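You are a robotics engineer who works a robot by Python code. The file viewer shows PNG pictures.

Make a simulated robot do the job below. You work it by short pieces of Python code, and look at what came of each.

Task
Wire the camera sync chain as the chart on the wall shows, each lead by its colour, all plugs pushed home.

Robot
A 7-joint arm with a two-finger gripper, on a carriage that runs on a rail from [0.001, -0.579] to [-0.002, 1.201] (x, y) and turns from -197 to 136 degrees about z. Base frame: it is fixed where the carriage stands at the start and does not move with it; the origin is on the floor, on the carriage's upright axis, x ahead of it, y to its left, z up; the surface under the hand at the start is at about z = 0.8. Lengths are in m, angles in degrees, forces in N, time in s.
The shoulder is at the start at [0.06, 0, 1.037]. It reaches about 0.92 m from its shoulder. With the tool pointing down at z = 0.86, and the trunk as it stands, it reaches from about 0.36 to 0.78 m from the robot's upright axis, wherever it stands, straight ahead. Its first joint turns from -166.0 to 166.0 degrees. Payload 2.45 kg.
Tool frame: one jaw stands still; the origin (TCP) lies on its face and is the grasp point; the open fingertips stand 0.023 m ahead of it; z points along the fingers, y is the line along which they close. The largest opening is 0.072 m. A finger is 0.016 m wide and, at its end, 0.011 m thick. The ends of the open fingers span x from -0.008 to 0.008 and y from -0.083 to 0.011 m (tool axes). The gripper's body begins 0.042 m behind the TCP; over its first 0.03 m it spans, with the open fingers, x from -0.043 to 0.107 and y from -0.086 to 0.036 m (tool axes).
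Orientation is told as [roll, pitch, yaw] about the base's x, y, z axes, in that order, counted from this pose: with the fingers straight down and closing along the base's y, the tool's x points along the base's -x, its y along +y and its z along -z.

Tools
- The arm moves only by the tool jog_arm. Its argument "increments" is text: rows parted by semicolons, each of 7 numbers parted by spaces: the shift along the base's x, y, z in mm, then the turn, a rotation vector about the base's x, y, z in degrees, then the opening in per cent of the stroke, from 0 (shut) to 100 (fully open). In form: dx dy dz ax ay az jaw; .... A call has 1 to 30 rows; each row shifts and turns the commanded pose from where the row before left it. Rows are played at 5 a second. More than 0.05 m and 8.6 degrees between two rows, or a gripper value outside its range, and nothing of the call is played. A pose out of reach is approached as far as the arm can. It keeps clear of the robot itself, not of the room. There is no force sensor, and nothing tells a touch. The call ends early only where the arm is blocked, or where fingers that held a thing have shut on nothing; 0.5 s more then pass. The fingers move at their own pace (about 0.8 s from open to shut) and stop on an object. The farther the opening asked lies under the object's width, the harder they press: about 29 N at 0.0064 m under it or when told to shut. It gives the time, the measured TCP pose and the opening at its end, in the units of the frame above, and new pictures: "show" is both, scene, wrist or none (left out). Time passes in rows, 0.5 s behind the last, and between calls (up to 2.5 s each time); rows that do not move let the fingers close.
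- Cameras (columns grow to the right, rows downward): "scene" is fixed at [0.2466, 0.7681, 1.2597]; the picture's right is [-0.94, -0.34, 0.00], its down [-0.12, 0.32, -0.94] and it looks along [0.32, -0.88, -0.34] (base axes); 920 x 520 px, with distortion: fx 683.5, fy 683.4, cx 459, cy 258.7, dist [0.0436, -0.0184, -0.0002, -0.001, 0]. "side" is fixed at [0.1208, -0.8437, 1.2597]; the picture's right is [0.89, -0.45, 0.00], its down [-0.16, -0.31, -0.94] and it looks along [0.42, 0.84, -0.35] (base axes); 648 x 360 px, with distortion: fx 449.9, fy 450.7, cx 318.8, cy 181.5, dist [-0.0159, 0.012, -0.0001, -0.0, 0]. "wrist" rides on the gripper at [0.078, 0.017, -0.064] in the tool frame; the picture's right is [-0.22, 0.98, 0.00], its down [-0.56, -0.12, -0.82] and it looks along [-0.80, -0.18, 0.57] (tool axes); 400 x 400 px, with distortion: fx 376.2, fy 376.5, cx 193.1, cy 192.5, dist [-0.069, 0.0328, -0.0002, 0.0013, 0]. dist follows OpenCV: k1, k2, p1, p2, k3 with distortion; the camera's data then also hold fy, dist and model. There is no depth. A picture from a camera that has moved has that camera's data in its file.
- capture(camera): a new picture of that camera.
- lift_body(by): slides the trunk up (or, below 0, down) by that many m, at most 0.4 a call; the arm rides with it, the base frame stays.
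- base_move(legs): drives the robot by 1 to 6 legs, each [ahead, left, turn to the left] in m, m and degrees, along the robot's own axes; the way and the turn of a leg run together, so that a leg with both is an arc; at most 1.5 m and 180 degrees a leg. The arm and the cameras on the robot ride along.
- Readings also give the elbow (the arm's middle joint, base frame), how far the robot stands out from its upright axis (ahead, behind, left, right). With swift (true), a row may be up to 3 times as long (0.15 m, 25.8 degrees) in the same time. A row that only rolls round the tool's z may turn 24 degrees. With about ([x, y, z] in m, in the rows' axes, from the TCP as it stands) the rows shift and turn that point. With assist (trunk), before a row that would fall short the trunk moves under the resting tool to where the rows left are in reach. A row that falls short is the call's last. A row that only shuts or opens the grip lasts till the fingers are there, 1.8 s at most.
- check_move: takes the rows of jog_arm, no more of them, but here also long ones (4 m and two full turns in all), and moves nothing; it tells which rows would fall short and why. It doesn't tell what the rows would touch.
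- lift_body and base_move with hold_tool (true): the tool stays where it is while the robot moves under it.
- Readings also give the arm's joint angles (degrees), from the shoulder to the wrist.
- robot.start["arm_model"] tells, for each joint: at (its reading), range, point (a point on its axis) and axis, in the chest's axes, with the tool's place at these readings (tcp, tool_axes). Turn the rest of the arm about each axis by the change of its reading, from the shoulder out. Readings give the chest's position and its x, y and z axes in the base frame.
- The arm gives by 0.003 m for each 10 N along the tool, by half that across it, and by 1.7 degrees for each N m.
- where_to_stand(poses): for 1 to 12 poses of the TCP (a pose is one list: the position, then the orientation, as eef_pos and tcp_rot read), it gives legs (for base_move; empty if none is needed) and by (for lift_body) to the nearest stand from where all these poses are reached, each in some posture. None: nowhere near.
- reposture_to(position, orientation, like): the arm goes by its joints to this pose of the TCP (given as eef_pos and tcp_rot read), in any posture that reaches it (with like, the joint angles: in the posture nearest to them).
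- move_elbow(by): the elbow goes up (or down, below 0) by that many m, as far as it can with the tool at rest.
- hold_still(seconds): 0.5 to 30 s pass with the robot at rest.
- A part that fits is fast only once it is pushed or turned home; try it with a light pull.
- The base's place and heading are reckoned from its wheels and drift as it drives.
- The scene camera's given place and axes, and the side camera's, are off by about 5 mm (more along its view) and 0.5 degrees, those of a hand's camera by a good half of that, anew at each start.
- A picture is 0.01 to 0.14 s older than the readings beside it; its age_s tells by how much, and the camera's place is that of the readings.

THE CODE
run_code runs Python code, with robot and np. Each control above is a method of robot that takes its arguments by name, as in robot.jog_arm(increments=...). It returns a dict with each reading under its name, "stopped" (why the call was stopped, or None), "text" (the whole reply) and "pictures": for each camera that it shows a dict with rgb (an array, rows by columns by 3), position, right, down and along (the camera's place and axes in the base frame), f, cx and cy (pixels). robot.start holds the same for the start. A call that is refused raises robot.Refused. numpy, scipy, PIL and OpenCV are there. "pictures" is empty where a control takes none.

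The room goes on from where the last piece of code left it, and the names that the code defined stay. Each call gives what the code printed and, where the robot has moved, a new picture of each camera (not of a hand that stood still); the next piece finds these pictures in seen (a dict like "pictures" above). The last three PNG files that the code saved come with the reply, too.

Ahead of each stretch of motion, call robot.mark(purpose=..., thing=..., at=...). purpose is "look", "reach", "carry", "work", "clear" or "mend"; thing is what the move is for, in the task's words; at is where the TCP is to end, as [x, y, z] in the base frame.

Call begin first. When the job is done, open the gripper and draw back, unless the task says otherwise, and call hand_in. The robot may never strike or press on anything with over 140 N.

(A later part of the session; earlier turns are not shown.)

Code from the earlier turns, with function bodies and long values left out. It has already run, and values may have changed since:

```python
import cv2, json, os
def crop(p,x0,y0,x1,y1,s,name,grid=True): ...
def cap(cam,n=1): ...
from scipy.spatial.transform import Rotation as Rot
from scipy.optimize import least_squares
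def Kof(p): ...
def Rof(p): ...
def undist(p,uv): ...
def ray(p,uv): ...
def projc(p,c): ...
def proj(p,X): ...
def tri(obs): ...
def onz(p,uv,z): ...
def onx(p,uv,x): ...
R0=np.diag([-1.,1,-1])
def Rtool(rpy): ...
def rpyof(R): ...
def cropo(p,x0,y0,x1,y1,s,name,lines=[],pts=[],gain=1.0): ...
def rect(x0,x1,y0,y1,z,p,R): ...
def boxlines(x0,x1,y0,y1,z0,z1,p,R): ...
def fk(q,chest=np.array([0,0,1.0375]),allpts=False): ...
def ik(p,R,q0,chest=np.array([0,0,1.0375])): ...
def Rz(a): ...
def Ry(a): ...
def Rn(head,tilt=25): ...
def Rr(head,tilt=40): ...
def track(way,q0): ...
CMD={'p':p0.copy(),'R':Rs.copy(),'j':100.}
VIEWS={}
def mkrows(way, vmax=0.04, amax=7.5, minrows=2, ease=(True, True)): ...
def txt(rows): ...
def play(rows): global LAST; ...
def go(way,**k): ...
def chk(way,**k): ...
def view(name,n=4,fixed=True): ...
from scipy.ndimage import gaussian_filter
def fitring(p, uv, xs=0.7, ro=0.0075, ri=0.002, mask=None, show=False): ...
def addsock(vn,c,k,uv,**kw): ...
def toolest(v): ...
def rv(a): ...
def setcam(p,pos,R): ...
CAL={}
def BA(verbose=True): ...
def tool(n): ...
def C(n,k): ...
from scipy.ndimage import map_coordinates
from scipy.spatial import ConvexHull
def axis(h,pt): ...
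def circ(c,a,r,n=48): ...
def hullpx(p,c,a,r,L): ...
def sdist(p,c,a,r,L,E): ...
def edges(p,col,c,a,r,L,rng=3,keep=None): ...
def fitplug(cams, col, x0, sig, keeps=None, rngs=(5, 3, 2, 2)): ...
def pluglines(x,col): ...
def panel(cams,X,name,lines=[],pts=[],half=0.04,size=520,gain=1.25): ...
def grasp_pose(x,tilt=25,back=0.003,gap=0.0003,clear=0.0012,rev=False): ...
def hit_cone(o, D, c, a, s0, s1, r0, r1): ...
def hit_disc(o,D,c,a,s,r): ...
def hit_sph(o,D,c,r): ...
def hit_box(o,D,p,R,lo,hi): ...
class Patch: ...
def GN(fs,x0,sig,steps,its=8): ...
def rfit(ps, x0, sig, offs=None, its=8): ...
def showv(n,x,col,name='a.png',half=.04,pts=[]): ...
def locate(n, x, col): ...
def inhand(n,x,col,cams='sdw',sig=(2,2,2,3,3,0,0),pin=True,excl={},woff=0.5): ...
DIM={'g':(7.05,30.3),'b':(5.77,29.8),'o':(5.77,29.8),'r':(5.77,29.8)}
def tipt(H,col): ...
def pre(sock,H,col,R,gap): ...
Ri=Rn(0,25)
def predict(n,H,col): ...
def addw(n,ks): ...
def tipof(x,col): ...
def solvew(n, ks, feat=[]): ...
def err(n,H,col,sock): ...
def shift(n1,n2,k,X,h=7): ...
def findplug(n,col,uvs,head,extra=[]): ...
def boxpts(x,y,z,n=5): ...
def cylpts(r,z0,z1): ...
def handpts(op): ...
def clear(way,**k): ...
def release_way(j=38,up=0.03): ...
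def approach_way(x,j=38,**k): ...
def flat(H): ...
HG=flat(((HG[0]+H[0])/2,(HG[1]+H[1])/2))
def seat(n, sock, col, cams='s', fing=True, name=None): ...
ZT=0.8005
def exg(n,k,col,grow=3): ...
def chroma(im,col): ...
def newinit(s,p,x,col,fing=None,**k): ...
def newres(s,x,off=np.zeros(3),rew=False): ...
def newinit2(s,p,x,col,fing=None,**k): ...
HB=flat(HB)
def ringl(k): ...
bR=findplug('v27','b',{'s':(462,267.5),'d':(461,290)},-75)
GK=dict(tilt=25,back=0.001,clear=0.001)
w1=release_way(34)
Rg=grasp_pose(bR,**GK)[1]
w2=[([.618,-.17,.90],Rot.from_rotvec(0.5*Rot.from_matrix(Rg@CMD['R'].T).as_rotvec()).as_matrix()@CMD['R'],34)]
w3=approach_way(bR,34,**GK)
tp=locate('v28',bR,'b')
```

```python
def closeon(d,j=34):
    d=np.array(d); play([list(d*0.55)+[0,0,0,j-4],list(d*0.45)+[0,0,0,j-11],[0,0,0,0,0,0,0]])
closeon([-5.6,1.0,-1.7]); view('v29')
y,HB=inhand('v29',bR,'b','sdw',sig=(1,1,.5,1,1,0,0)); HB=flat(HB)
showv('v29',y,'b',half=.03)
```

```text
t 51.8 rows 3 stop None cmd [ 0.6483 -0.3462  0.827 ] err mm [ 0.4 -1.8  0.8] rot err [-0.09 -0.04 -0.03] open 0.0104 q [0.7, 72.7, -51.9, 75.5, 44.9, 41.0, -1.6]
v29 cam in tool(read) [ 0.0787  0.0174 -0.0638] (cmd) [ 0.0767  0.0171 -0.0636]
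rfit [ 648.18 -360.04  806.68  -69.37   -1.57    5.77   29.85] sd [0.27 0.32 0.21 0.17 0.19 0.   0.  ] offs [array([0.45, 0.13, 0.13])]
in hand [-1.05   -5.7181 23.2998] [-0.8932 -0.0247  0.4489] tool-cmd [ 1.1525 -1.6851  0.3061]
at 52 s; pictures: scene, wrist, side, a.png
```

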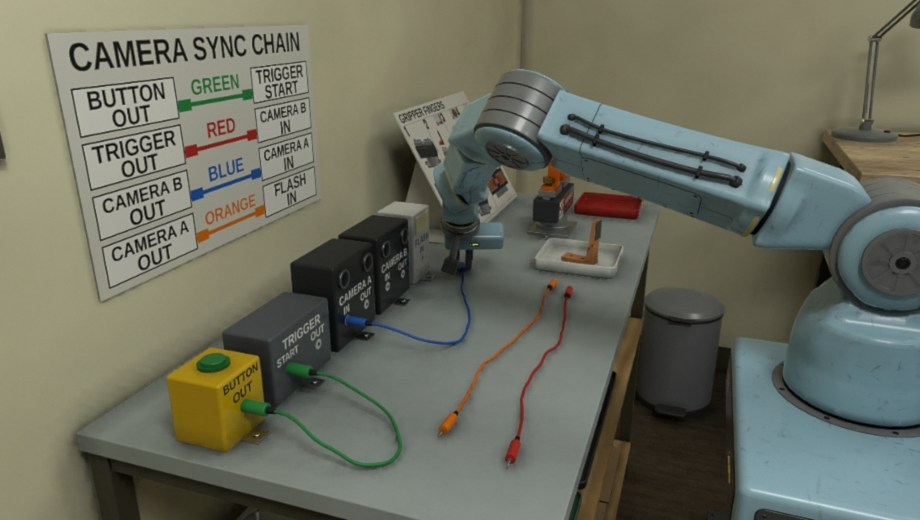

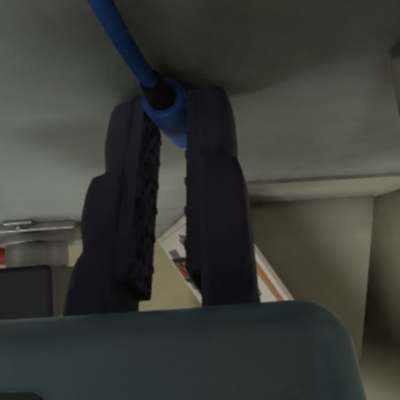

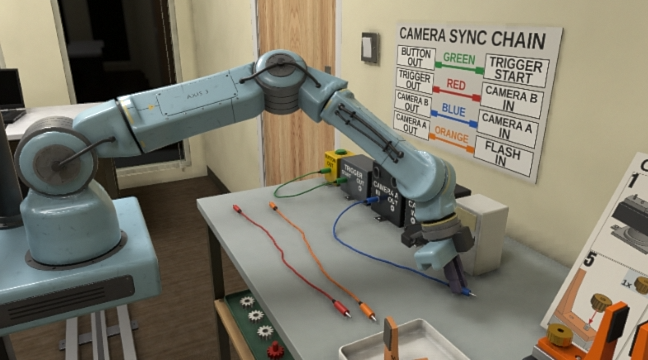

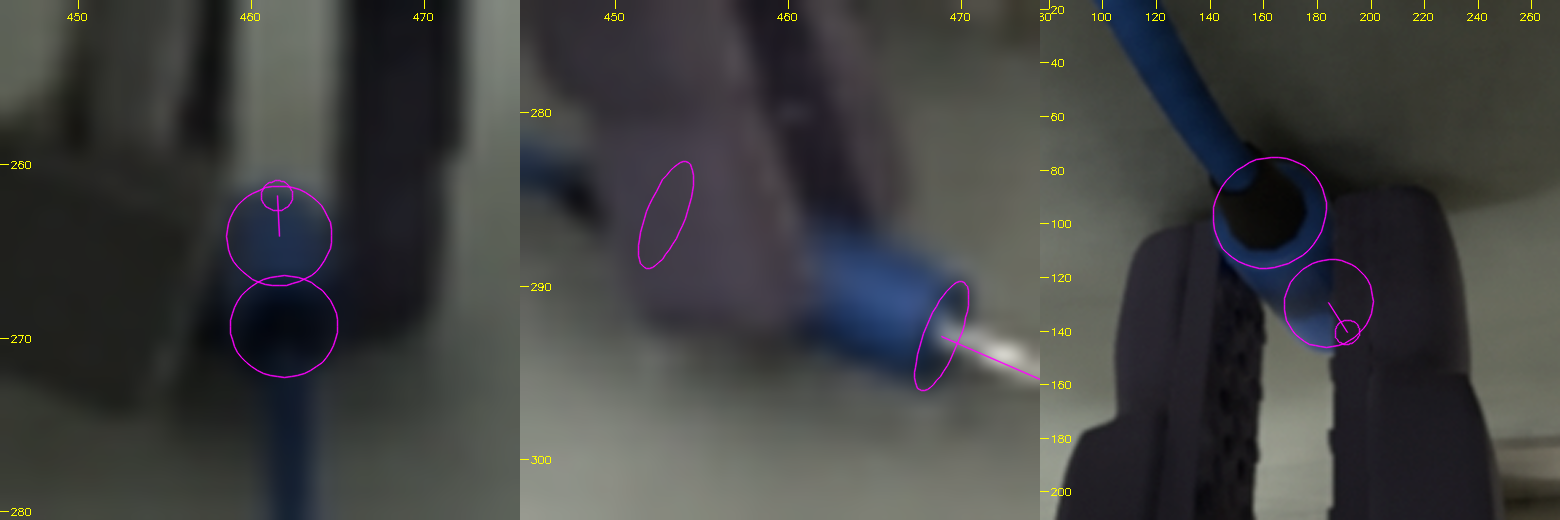

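```python
def handfit(n,col,H0,name=None,sig=(1.5,.12,.6,0.15,1,0,0)):
    # the plug's place in the hand, from the wrist picture alone
    R=Rn(0,25); op=VIEWS[n]['r']['opening']; p=setcam(VIEWS[n]['w'],R@CAL['wp'],R@CAL['wR'])
    c=R@H0[0]*1000; x=np.r_[c[0],-op*500-0.1,c[2],0,0,DIM[col]]
    ex=np.zeros((400,400),np.uint8); u=proj(p,x[:3]/1000-[0.022,0,0.001]); cv2.circle(ex,(int(u[0]),int(u[1])),15,1,-1)
    y,_=rfit([Patch(p,x,col,fing=(np.zeros(3),R,op),pin=False,excl=ex>0)],x,sig)
    if name: cropo(p,130,65,210,160,8,name,pluglines(y,col)[:2],[],2.2)
    H=(R.T@y[:3]/1000,R.T@axis(y[3],y[4])); print('H',H[0]*1000,H[1]); return H
HB=handfit('v29','b',HB)
pp=pre('BOu',HB,'b',Ri,0.009)+[0,0.0015,0]; print(pp)
way=[(CMD['p']+[-0.004,0.008,0.02],Rn(-64),0,0.02),([.638,-.27,.868],Rn(-30),0),(pp+[-0.013,-0.004,0.002],Rn(-1),0),(pp+[-0.008,0,0],Ri,0,0.008),(pp,Ri,0,0.008)]
clear(way); chk(way); clear(way+[(pp+[0.023,0,0],Ri,0)])
robot.mark(purpose='carry',thing='blue lead plug to CAMERA B OUT',at=pp.tolist())
go(way); view('v30',8); addw('v30',['FI','BI']); e=err('v30',HB,'b','BOu')
H=handfit('v30','b',HB,'b.png'); e=err('v30',H,'b','BOu')
y=predict('v30',H,'b'); panel([C('v30',k) for k in 'sd'],y[:3]/1000+[0.01,0,0],'c.png',pluglines(y,'b')[:3],half=.04,size=700,gain=2)
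```

```text
rfit [ 11.87  -5.62 -20.69   0.27   1.72   5.77  29.85] sd [0.19 0.05 0.09 0.13 0.22 0.   0.  ] offs []
H [-2.0138 -5.6182 23.764 ] [-0.9186  0.0046  0.3952]
[ 0.6527 -0.2054  0.8602]
clearance box,table mm {'fix': (31, 8.0), 'mov': (31, 8.0), 'body': (21, 60.2), 'block': (30, 84.2), 'flange': (30, 84.6), 'wrist': (29, 119.9), 'cam': (62, 44.5)}
14 every row is in reach
clearance box,table mm {'fix': (8, 8.3), 'mov': (8, 8.3), 'body': (21, 60.5), 'block': (7, 84.5), 'flange': (27, 84.9), 'wrist': (29, 120.2), 'cam': (63, 44.8)}
t 54.9 rows 14 stop None cmd [ 0.6527 -0.2054  0.8602] err mm [ 0.4 -2.2 -0.6] rot err [ 0.27  0.2  -0.07] open 0.0104 q [18.3, 50.7, -5.6, 93.8, 43.0, 20.7, -70.1]
v30 cam in tool(read) [ 0.0777  0.018  -0.065 ] (cmd) [ 0.0773  0.0158 -0.0647]
v30 FI [ 12.2 182.1] [ 12.14 181.76] [8.04 2.35 0.66] 7.6
v30 BI [355.  127.8] [353.4  127.56] [7.22 2.41 1.14] 3.1
cost 13.534557193357308 wrist [-3.39  0.68  2.82 -0.22  0.11  0.19] [0.29 0.34 0.37 0.06 0.07 0.07] scene [-1.54  3.95  2.13  0.11  0.04 -0.08] side [ 1.44 -0.09 -0.77 -0.19  0.06 -0.18] line [ 1.83 -3.69 -2.13] [0.34 0.34 1.25]
{'BO': [0.7012, 0.222, 0.8403], 'TS': [0.7016, 0.1321, 0.8403], 'TO': [0.7017, 0.0622, 0.8403], 'AI': [0.7019, -0.0176, 0.8403], 'AO': [0.7021, -0.0776, 0.8403], 'BI': [0.7022, -0.1526, 0.8403], 'BOu': [0.7023, -0.2126, 0.8403], 'FI': [0.7023, -0.2973, 0.8402]}
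plug [ 665.22 -212.67  839.09    0.21    1.55    5.77   29.85] tip-sock [-8.51  0.04 -0.48]
rfit [ 11.84  -5.44 -20.4    0.11   2.66   5.77  29.85] sd [0.19 0.06 0.1  0.13 0.23 0.   0.  ] offs []
H [-2.1066 -5.4426 23.4871] [-0.9249  0.002   0.3802]
plug [ 665.19 -212.5   839.38    0.06    2.49    5.77   29.85] tip-sock [-8.55  0.14  0.28]
at 55 s; pictures: scene, wrist, side, b.png, c.png
```

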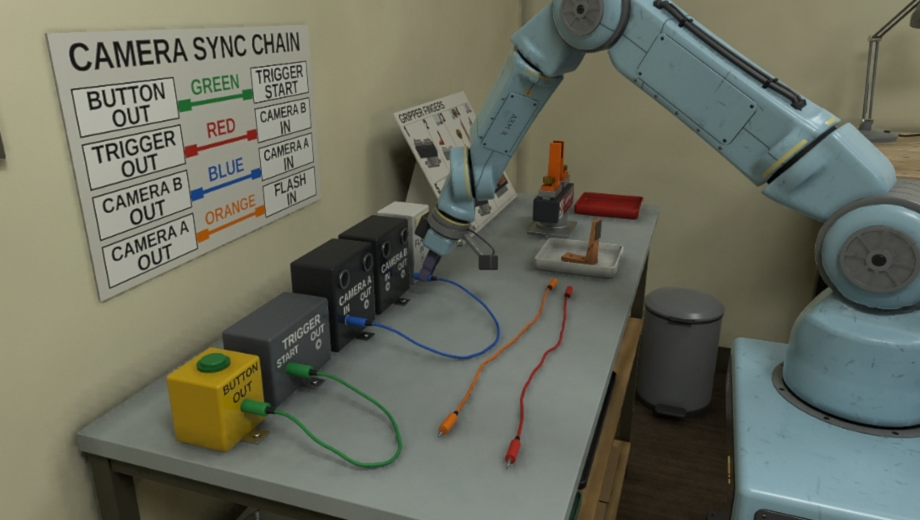

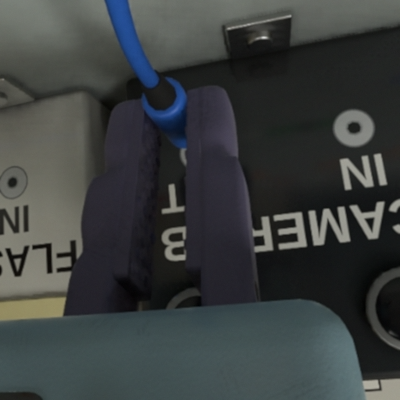

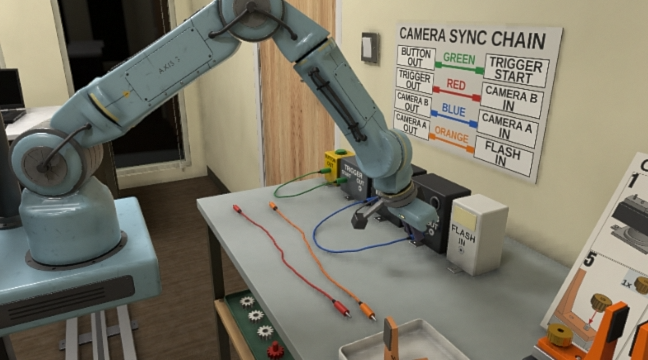

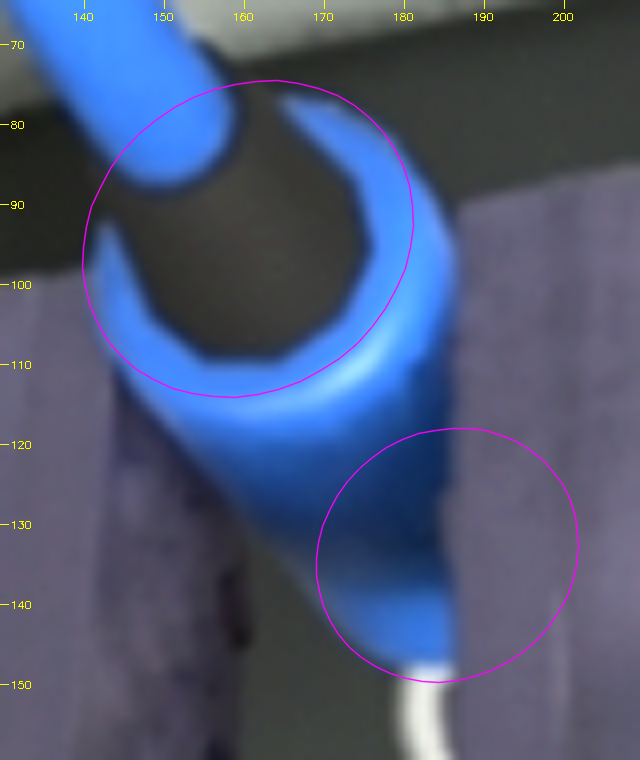

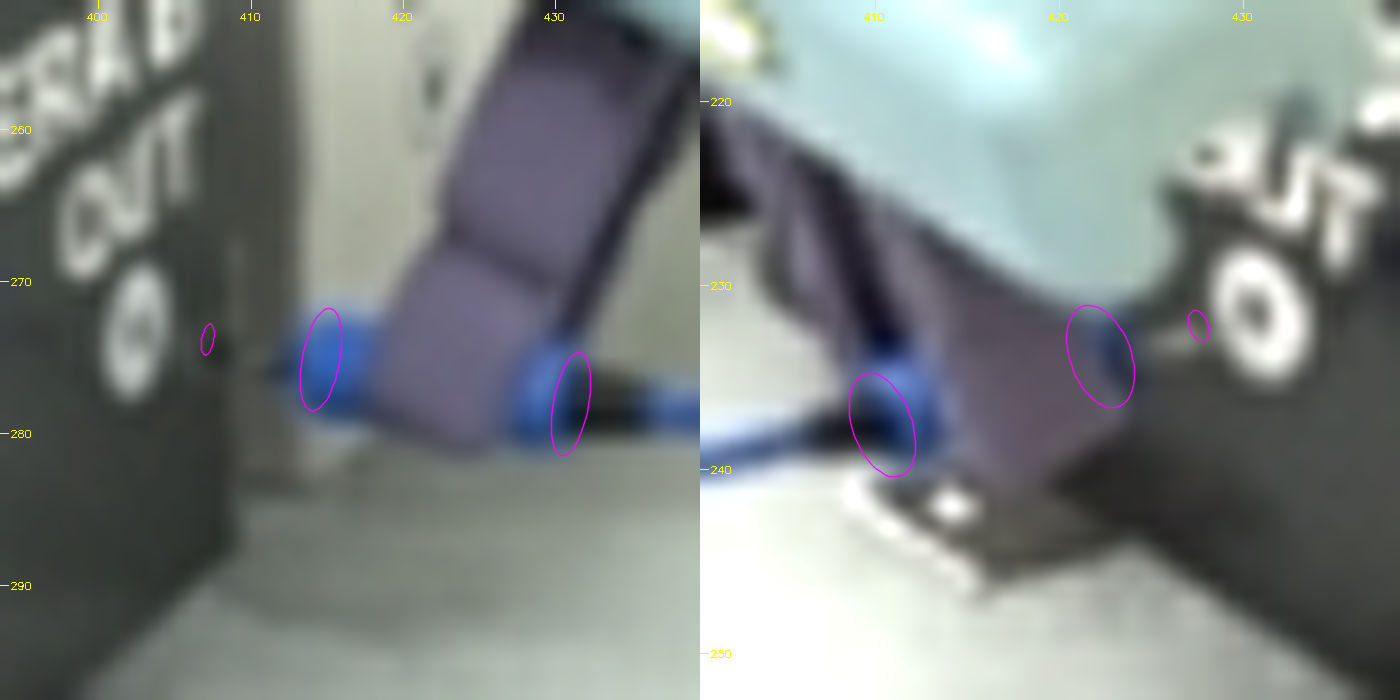

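```python
def hull2(p,x,ch=0.6):
    c,a,r,L=x[:3]/1000,axis(x[3],x[4]),x[5]/1000,x[6]/1000; e=ch/1000
    U=proj(p,np.vstack([circ(c+a*s*(L/2-e),a,r)[:-1] for s in(-1,1)]+[circ(c+a*s*L/2,a,r-e)[:-1] for s in(-1,1)])); return U,ConvexHull(U)
def handfit(n,col,H0,name=None,sig=(1.5,.15,.5,0.2,0.7)):
    R=Rn(0,25); op=VIEWS[n]['r']['opening']; p=setcam(VIEWS[n]['w'],R@CAL['wp'],R@CAL['wR']); im=p['rgbf']
    c=R@H0[0]*1000; x0=np.r_[c[0],-op*500-0.1,c[2],0,0]; x=x0.copy(); full=lambda x:np.r_[x,DIM[col]]
    for rng in(4,3,2.5):
        U,h=hull2(p,full(x)); V=U[h.vertices]; V=np.r_[V,V[:1]]; s=np.r_[0,np.cumsum(np.linalg.norm(np.diff(V,axis=0),axis=1))]; E=[]
        ur=proj(p,x[:3]/1000-[0.015,0,0])
        for u in np.arange(0,s[-1],1.0):
            k=np.searchsorted(s,u,side='right')-1; t=(V[k+1]-V[k])/(s[k+1]-s[k]); q=V[k]+t*(u-s[k]); nn=np.array([t[1],-t[0]])
            if q[0]>184 or (q[0]<ur[0]+6 and q[1]<ur[1]-1): continue
            ts=np.arange(-rng-1,rng+1.01,0.25); Q=q+np.outer(ts,nn); pr=map_coordinates(chroma(im,col),[Q[:,1],Q[:,0]],order=1)
            g=-np.gradient(gaussian_filter(pr,2)); i=4+np.argmax(g[4:-4])
            if g[i]<1.0 or i in(4,len(ts)-5): continue
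            E.append(q+nn*(ts[i]+0.125*(g[i-1]-g[i+1])/(g[i-1]-2*g[i]+g[i+1])))
        E=np.array(E)
        def f(x):
            h=hull2(p,full(x))[1]; e=(E@h.equations[:,:2].T+h.equations[:,2]).max(1)/0.7
            return np.r_[0.6*np.sign(e)*np.sqrt(np.log1p(e*e)),(x-x0)/np.array(sig)]
        so=least_squares(f,x); x=so.x
    print('handfit',x.round(2),np.sqrt(np.diag(np.linalg.inv(so.jac.T@so.jac))).round(2),len(E),'tip',tipof(full(x),col).round(2))
    if name: cropo(p,130,65,210,160,8,name,pluglines(full(x),col)[:2],list(E[::3]),2)
    return (R.T@x[:3]/1000,R.T@axis(x[3],x[4]))
H0=(Ri.T@np.array([.011,-.0053,-.0209]),None)
H1=handfit('v29','b',H0,'a.png'); H=handfit('v30','b',H0,'b.png'); e=err('v30',H,'b','BOu')
Hg=handfit('v17','g',HG); err('v17',Hg,'g','TS')
y,H2=inhand('v30',predict('v30',H,'b'),'b','sd',sig=(1,.3,1,.2,1,0,0),pin=False); print('tip-sock',tipof(y,'b')-CAL['P']['BOu']*1000)
y=predict('v30',H,'b'); panel([C('v30',k) for k in 'sd'],y[:3]/1000+[0.01,0,0],'c.png',pluglines(y,'b')[:3],half=.04,size=700,gain=2)
```

```text
handfit [ 11.59  -5.3  -20.26  -0.02   0.15] [0.42 0.12 0.19 0.18 0.36] 97 tip [ 40.21  -5.31 -20.19]
handfit [ 11.76  -5.24 -20.36  -0.09   0.58] [0.42 0.12 0.19 0.18 0.37] 95 tip [ 40.39  -5.29 -20.07]
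plug [ 665.12 -212.3   839.42   -0.14    0.41    5.77   29.85] tip-sock [-8.6   0.24 -0.72]
handfit [ 10.59  -6.54 -18.52  -0.13   0.38] [0.39 0.12 0.17 0.19 0.34] 105 tip [ 55.74  -6.64 -18.22]
plug [662.8  132.25 840.78   0.14   0.55   7.05  30.3 ] tip-sock [6.38 0.27 0.89]
rfit [ 665.24 -212.13  839.5    -0.12    0.93    5.77   29.85] sd [0.2  0.21 0.21 0.2  0.64 0.   0.  ] offs []
in hand [-2.1949 -5.0773 23.3976] [-0.9143 -0.0013  0.4051] tool-cmd [ 0.7356 -1.7457 -0.3292]
tip-sock [-8.4876  0.4129 -0.3744]
at 55 s; pictures: a.png, b.png, c.png
```

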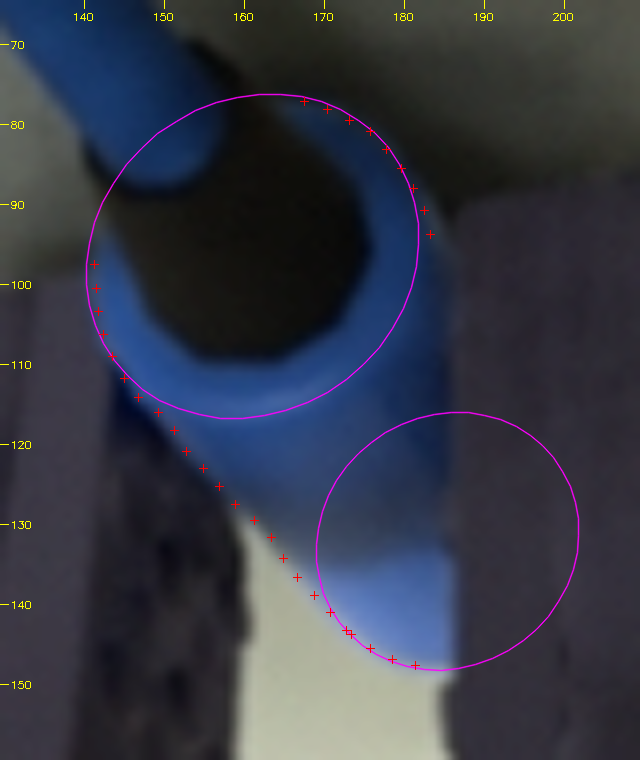

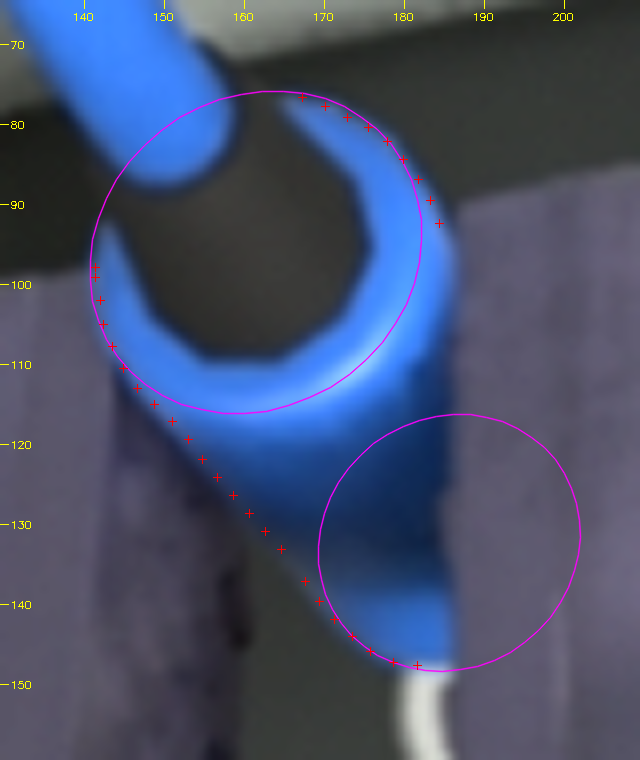

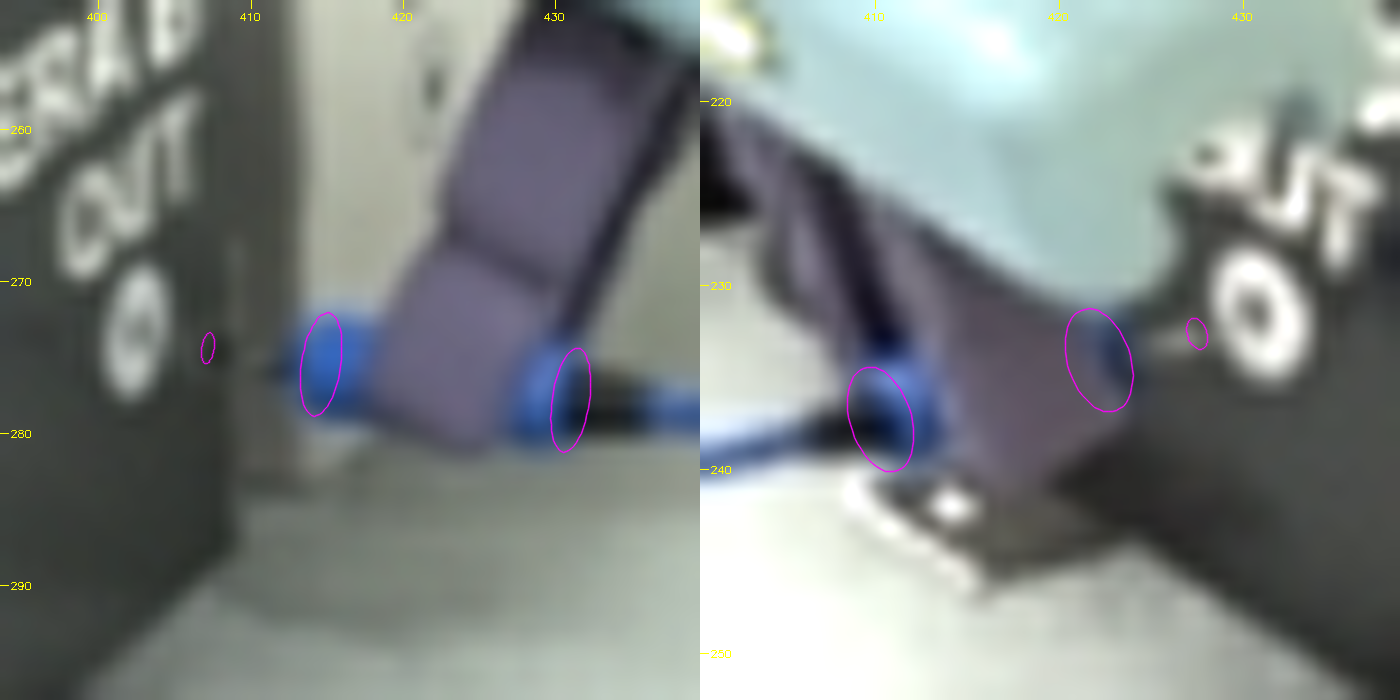

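```python
def debias(H): return (H[0]+Ri.T@np.array([0.0003,-0.0001,-0.0004]),H[1])
HB=debias(H)
robot.mark(purpose='work',thing='blue lead plug into CAMERA B OUT',at=(CMD['p']+[0.022,0,0.001]).tolist())
play([[3,-0.1,0.6,0,0,0,0],[3,0,0.5,0,0,0,0]]); view('v31'); solvew('v31',['BI']); e=err('v31',HB,'b','BOu')
```

```text
t 55.6 rows 2 stop None cmd [ 0.6587 -0.2055  0.8613] err mm [-0.2 -1.2  0.7] rot err [ 0.27  0.1  -0.07] open 0.0104 q [17.4, 50.9, -6.7, 92.8, 42.4, 21.8, -69.3]
v31 cam in tool(read) [ 0.0796  0.016  -0.0644] (cmd) [ 0.0793  0.0148 -0.0654]
v31 BI [355.9 118.7] [353.74 116.64] [7.25 2.42 1.18] 3.2
corr [ 0.12  0.6   0.83  0.01 -0.01  0.01] tool-cmd [-0.39 -1.17  1.13]
plug [ 670.31 -211.95  841.59   -0.19    0.45    5.77   29.85] tip-sock [-3.41  0.56  1.48]
at 56 s; pictures: scene, wrist, side
```

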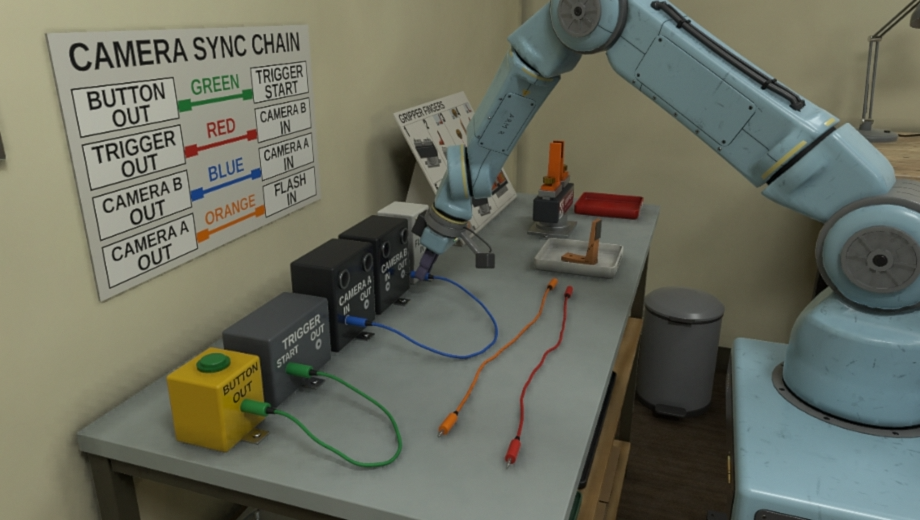

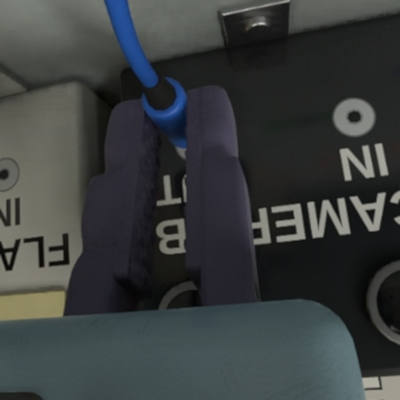

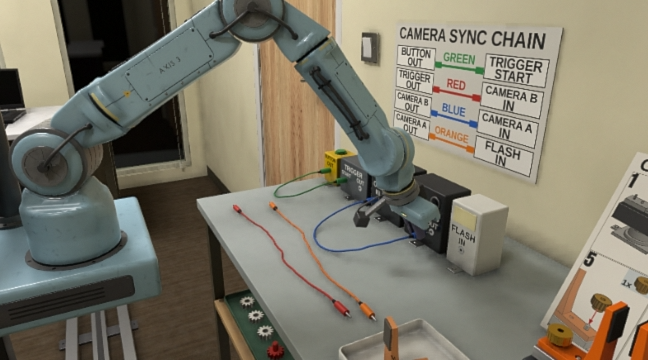

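```python
play([[2,-0.5,-1.4,0,0,0,0]]); view('v32'); solvew('v32',['BI']); e=err('v32',HB,'b','BOu')
if np.hypot(e[1],e[2])<0.7:
    play([[2.5,-e[1]*.7,-e[2]*.7,0,0,0,0],[3,0,0,0,0,0,0],[2.5,0,0,0,0,0,0]]); view('v33'); solvew('v33',['BI']); e=err('v33',HB,'b','BOu'); err('v33',debias(handfit('v33','b',H0)),'b','BOu')
```

```text
t 56.1 rows 1 stop None cmd [ 0.6607 -0.206   0.8599] err mm [ 0.1 -1.9  0.1] rot err [ 0.27  0.1  -0.07] open 0.0104 q [17.3, 51.3, -6.8, 92.2, 42.2, 21.9, -69.1]
v32 cam in tool(read) [ 0.0787  0.017  -0.0638] (cmd) [ 0.0784  0.0151 -0.064 ]
v32 BI [360.4 120.6] [357.78 119.64] [7.23 2.4  1.19] 3.2
corr [-0.05  0.79  0.49  0.01 -0.    0.01] tool-cmd [ 0.25 -1.16  0.33]
plug [ 672.96 -212.44  839.39   -0.14    0.48    5.77   29.85] tip-sock [-0.76  0.09 -0.71]
at 56 s; pictures: scene, wrist, side
```

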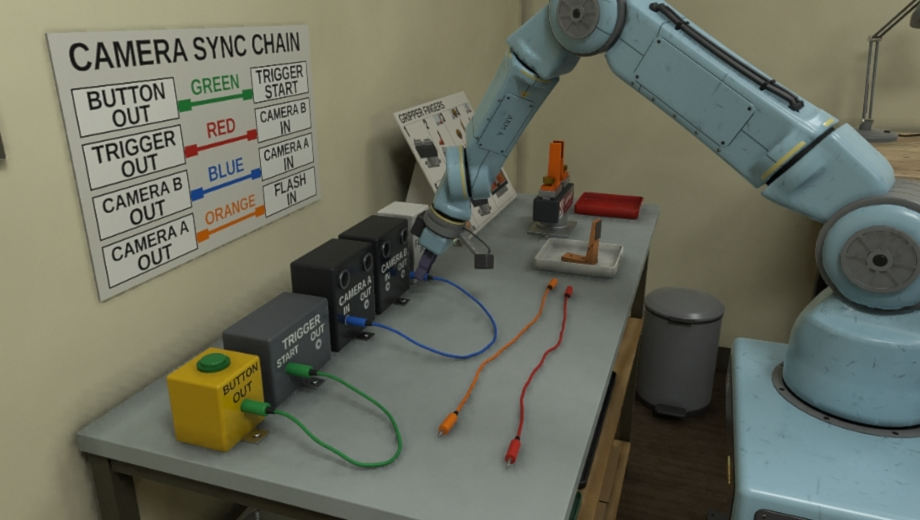

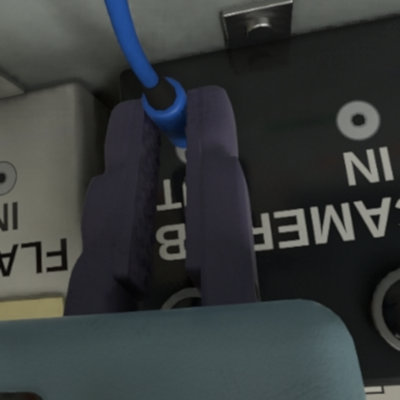

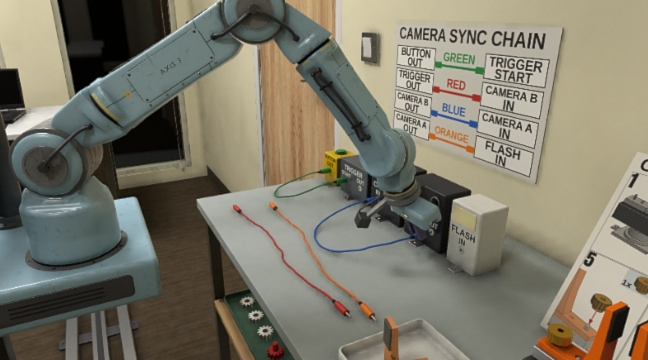

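```python
play([[2,0,0.35,0,0,0,0],[2.5,0,0,0,0,0,0],[2.5,0,0,0,0,0,0]]); view('v33'); solvew('v33',['BI']); e=err('v33',HB,'b','BOu'); e=err('v33',debias(handfit('v33','b',H0)),'b','BOu')
```

```text
t 57.2 rows 3 stop None cmd [ 0.6677 -0.206   0.8602] err mm [ 0.  -1.5 -0.7] rot err [ 0.36  0.2  -0.03] open 0.0104 q [16.4, 52.0, -7.9, 90.6, 41.2, 23.4, -68.1]
v33 cam in tool(read) [ 0.0777  0.0169 -0.0655] (cmd) [ 0.0777  0.0153 -0.0652]
v33 BI [363.1 113.4] [360.49 111.58] [7.2  2.39 1.23] 3.7
corr [ 0.06  0.71  0.76  0.01 -0.01  0.01] tool-cmd [ 0.03 -0.8   0.48]
plug [ 679.69 -212.03  839.85   -0.08    0.32    5.77   29.85] tip-sock [ 5.97  0.54 -0.32]
handfit [ 11.74  -5.23 -20.36  -0.08   0.63] [0.42 0.12 0.19 0.18 0.37] 97 tip [ 40.36  -5.27 -20.04]
plug [ 679.66 -212.02  839.86   -0.06    0.37    5.77   29.85] tip-sock [ 5.94  0.56 -0.3 ]
at 57 s; pictures: scene, wrist, side
```

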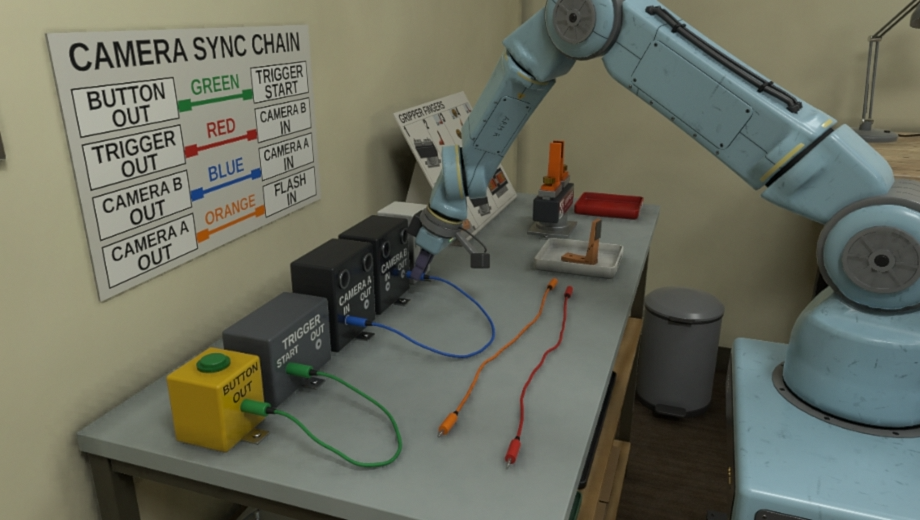

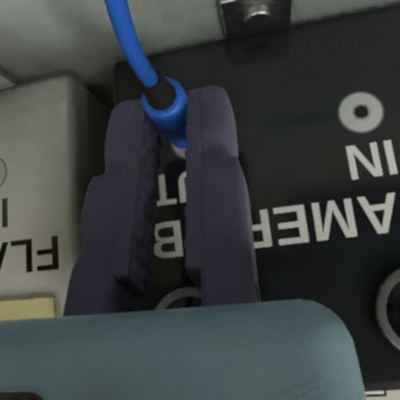

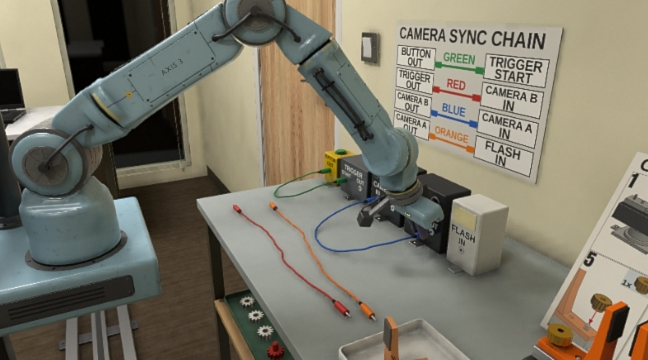

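```python
play([[4,0,0,0,0,0,0],[4,0,0,0,0,0,0],[3,0,0,0,0,0,0],[1.8,0,0,0,0,0,0]]); view('v34',8); solvew('v34',['BI']); e=err('v34',debias(handfit('v34','b',H0)),'b','BOu')
seat('v34','BOu','b','sd',name='a.png')
```

```text
t 58.1 rows 4 stop None cmd [ 0.6805 -0.206   0.8602] err mm [-4.  -0.3  0.8] rot err [ 0.46  0.7  -0.19] open 0.0104 q [14.9, 53.1, -9.8, 88.0, 39.6, 25.9, -66.2]
v34 cam in tool(read) [ 0.0796  0.016  -0.0656] (cmd) [ 0.082   0.0158 -0.0691]
v34 BI [366.8 101.7] [367.27 101.09] [7.22 2.4  1.29] 3.9
corr [ 0.1  -0.16  0.12  0.   -0.   -0.  ] tool-cmd [-4.2  -0.96  0.71]
handfit [ 11.72  -5.23 -20.44  -0.     0.53] [0.42 0.12 0.2  0.18 0.4 ] 97 tip [ 40.35  -5.23 -20.17]
plug [ 688.02 -212.17  839.89   -0.17   -0.22    5.77   29.85] tip-sock [14.3   0.35 -0.55]
rfit [ 687.47 -212.61  840.51    0.      0.52    5.77   29.85] sd [0.33 0.19 0.2  0.   0.66 0.   0.  ] offs []
BOu s gap mm -0.05
rfit [ 682.96 -212.6   840.43    0.     -0.11    5.77   29.85] sd [0.67 0.19 0.24 0.   0.92 0.   0.  ] offs []
BOu d gap mm 4.46
at 58 s; pictures: scene, wrist, side, a.png
```

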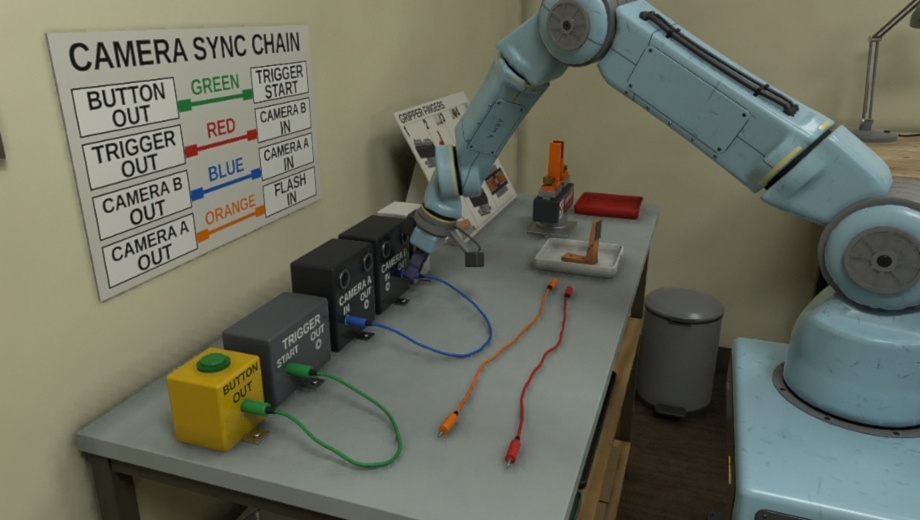

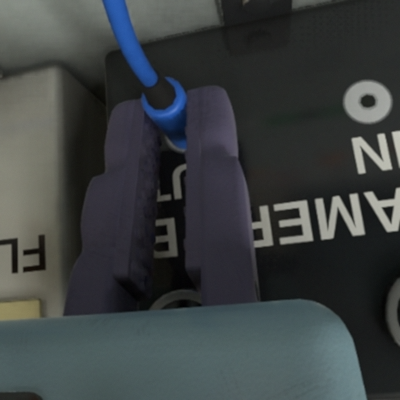

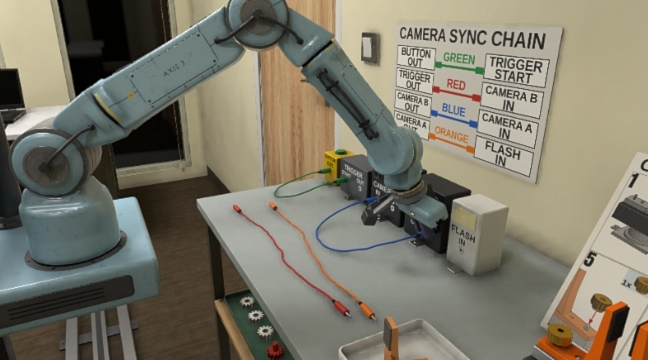

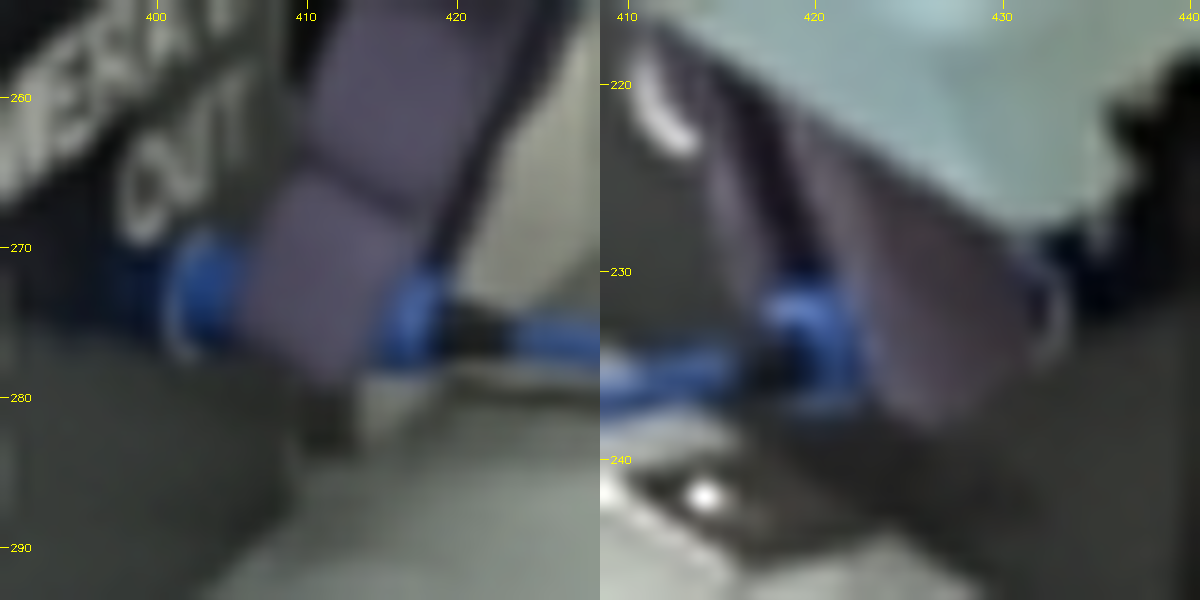

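```python
robot.mark(purpose='work',thing='light pull on blue plug in CAMERA B OUT',at=(CMD['p']-[0.0056,0,0]).tolist())
play([[-3,0,0,0,0,0,0],[-2.6,0,0,0,0,0,0]]); view('v35',8); solvew('v35',['BI']); e=err('v35',HB,'b','BOu')
print(shift('v34','v35','s',CAL['P']['BOu']-[0.036,0,0],4))
oR=findplug('v35','o',{'s':(552,283.3),'d':(366.9,310.6)},-92); rR=findplug('v35','r',{'s':(568,291.3),'d':(341.2,307.9)},-88)
panel([C('v35',k) for k in 'sd'],oR[:3]/1000,'a.png',pluglines(oR,'o')+pluglines(rR,'r'),half=.08,size=700)
print('tray',[onz(C('v35','s'),u,ZT) for u in[(538,270),(612,279)]],tri([(C('v35','s'),(536,258)),(C('v35','d'),(420,318.5))]),'part top',tri([(C('v35','s'),(597,221)),(C('v35','d'),(389,318))]))
```

```text
t 58.7 rows 2 stop None cmd [ 0.6749 -0.206   0.8602] err mm [ 1.5 -0.2  0.6] rot err [ 0.18  0.4  -0.32] open 0.0104 q [15.3, 52.8, -9.2, 88.6, 40.2, 24.8, -66.5]
v35 cam in tool(read) [ 0.0791  0.0166 -0.0644] (cmd) [ 0.077   0.0169 -0.0649]
v35 BI [366.9 100.2] [367.45 101.76] [7.21 2.39 1.3 ] 3.9
corr [-0.15 -0.11 -0.48 -0.01  0.    0.  ] tool-cmd [ 1.05 -0.86  0.61]
plug [ 687.84 -212.21  839.97   -0.37    0.21    5.77   29.85] tip-sock [14.12  0.21 -0.26]
(-0.03, array([0.01, 0.07]))
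rfit [ 470.4  -335.11  805.88  -92.74    0.      5.77   29.85] sd [0.09 0.13 0.11 0.25 0.   0.   0.  ] offs []
rfit [ 470.48 -335.23  805.71  -92.52    0.      5.77   29.85] sd [0.09 0.13 0.11 0.25 0.   0.   0.  ] offs []
rfit [ 436.38 -309.84  805.65  -86.19    0.      5.77   29.85] sd [0.09 0.17 0.12 0.29 0.   0.   0.  ] offs []
rfit [ 436.42 -309.77  805.48  -86.22    0.      5.77   29.85] sd [0.1  0.18 0.13 0.31 0.   0.   0.  ] offs []
tray [array([ 0.5129, -0.4077,  0.8005]), array([ 0.3759, -0.4088,  0.8005])] (array([ 0.5179, -0.4085,  0.8236]), [array([0., 0.]), array([ 0., -0.])]) part top (array([ 0.4185, -0.4593,  0.8926]), [array([-0.6, -0.5]), array([-0.8,  0.8])])
at 59 s; pictures: scene, wrist, side, a.png
```

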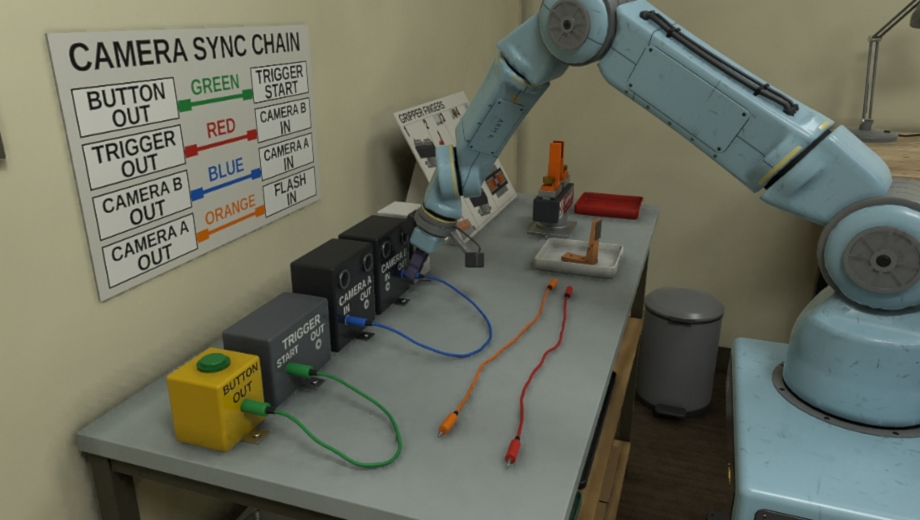

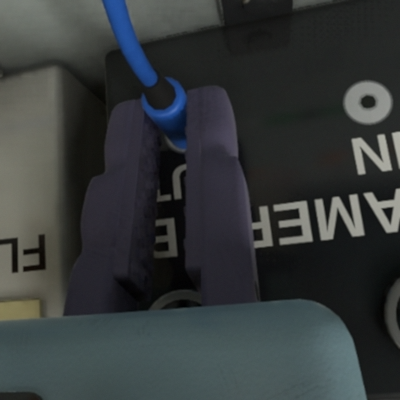

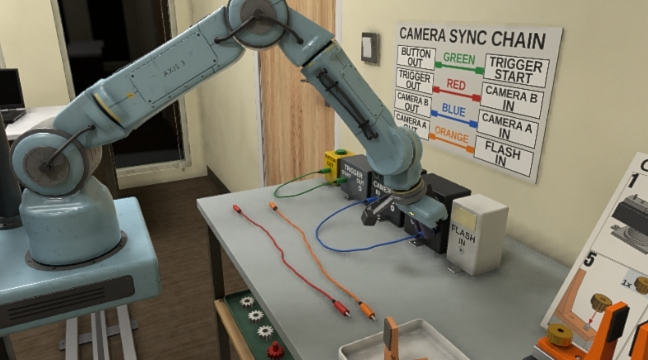

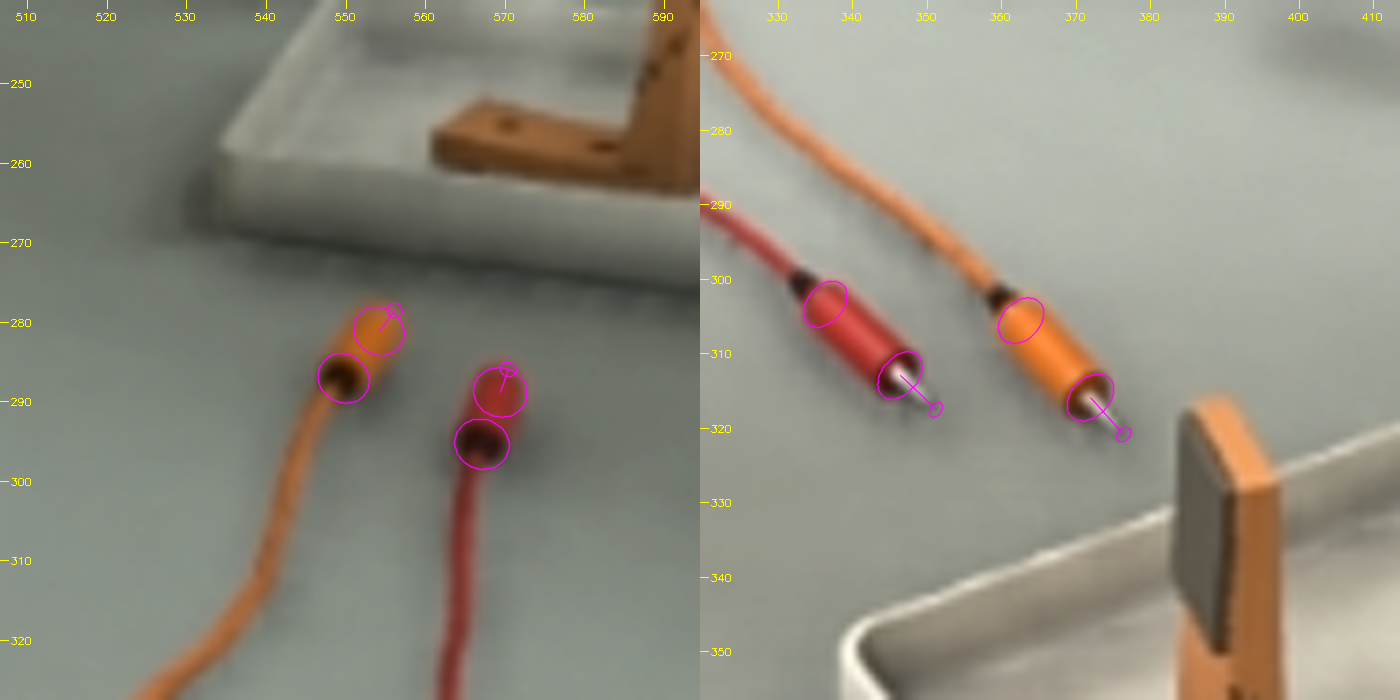

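```python
J=31
w1=release_way(J); w2=[([.565,-.265,.895],Rn(-46),J)]; w3=approach_way(oR,J,**GK)
clear(w1+w2+w3); chk(w1+w2+w3)
robot.mark(purpose='clear',thing='blue plug in CAMERA B OUT',at=w1[1][0].tolist())
play([[0,0,0,0,0,0,J]])
go(w1,ease=(True,False))
robot.mark(purpose='reach',thing='orange lead, right plug',at=grasp_pose(oR,**GK)[0].tolist())
go(w2+w3,ease=(False,True)); view('v36')
tp=locate('v36',oR,'o'); print('to go',(grasp_pose(oR,**GK)[0]-tp)*1000)
showv('v36',oR,'o'); seat('v36','BOu','b',fing=False)
```

```text
clearance box,table mm {'fix': (9, 4.0), 'mov': (9, 4.0), 'body': (22, 56.1), 'block': (8, 80.2), 'flange': (28, 80.6), 'wrist': (67, 115.9), 'cam': (120, 40.4)}
18 every row is in reach
t 59.3 rows 1 stop None cmd [ 0.6749 -0.206   0.8602] err mm [ 1.7 -0.2  0.5] rot err [ 0.18  0.3  -0.32] open 0.0225 q [15.2, 52.8, -9.3, 88.6, 40.3, 24.6, -66.5]
t 60.6 rows 4 stop None cmd [ 0.6584 -0.203   0.8902] err mm [-3.  -0.3 -2.5] rot err [ 0.09  0.3  -0.36] open 0.0223 q [15.5, 48.0, -9.1, 93.5, 39.7, 24.5, -66.9]
t 64.0 rows 15 stop None cmd [ 0.481  -0.3253  0.8287] err mm [ 0.3 -1.9 -0.5] rot err [-0.1   0.    0.12] open 0.0223 q [-4.9, 64.2, -53.1, 108.0, 58.6, 28.5, 2.1]
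v36 cam in tool(read) [ 0.0775  0.0172 -0.0644] (cmd) [ 0.0762  0.0174 -0.063 ]
rfit [ 470.98 -333.31  807.16  -92.52    0.      5.77   29.85] sd [0.05 0.11 0.06 0.   0.   0.   0.  ] offs []
tool [ 0.481  -0.3297  0.8268] minus cmd [-0.0078 -4.3333 -1.8887]
to go [-3.9883  4.5095 -1.1113]
rfit [ 686.65 -212.66  840.56    0.      1.31    5.77   29.85] sd [0.22 0.19 0.16 0.   0.47 0.   0.  ] offs []
BOu s gap mm 0.77
at 64 s; pictures: scene, wrist, side, a.png
```

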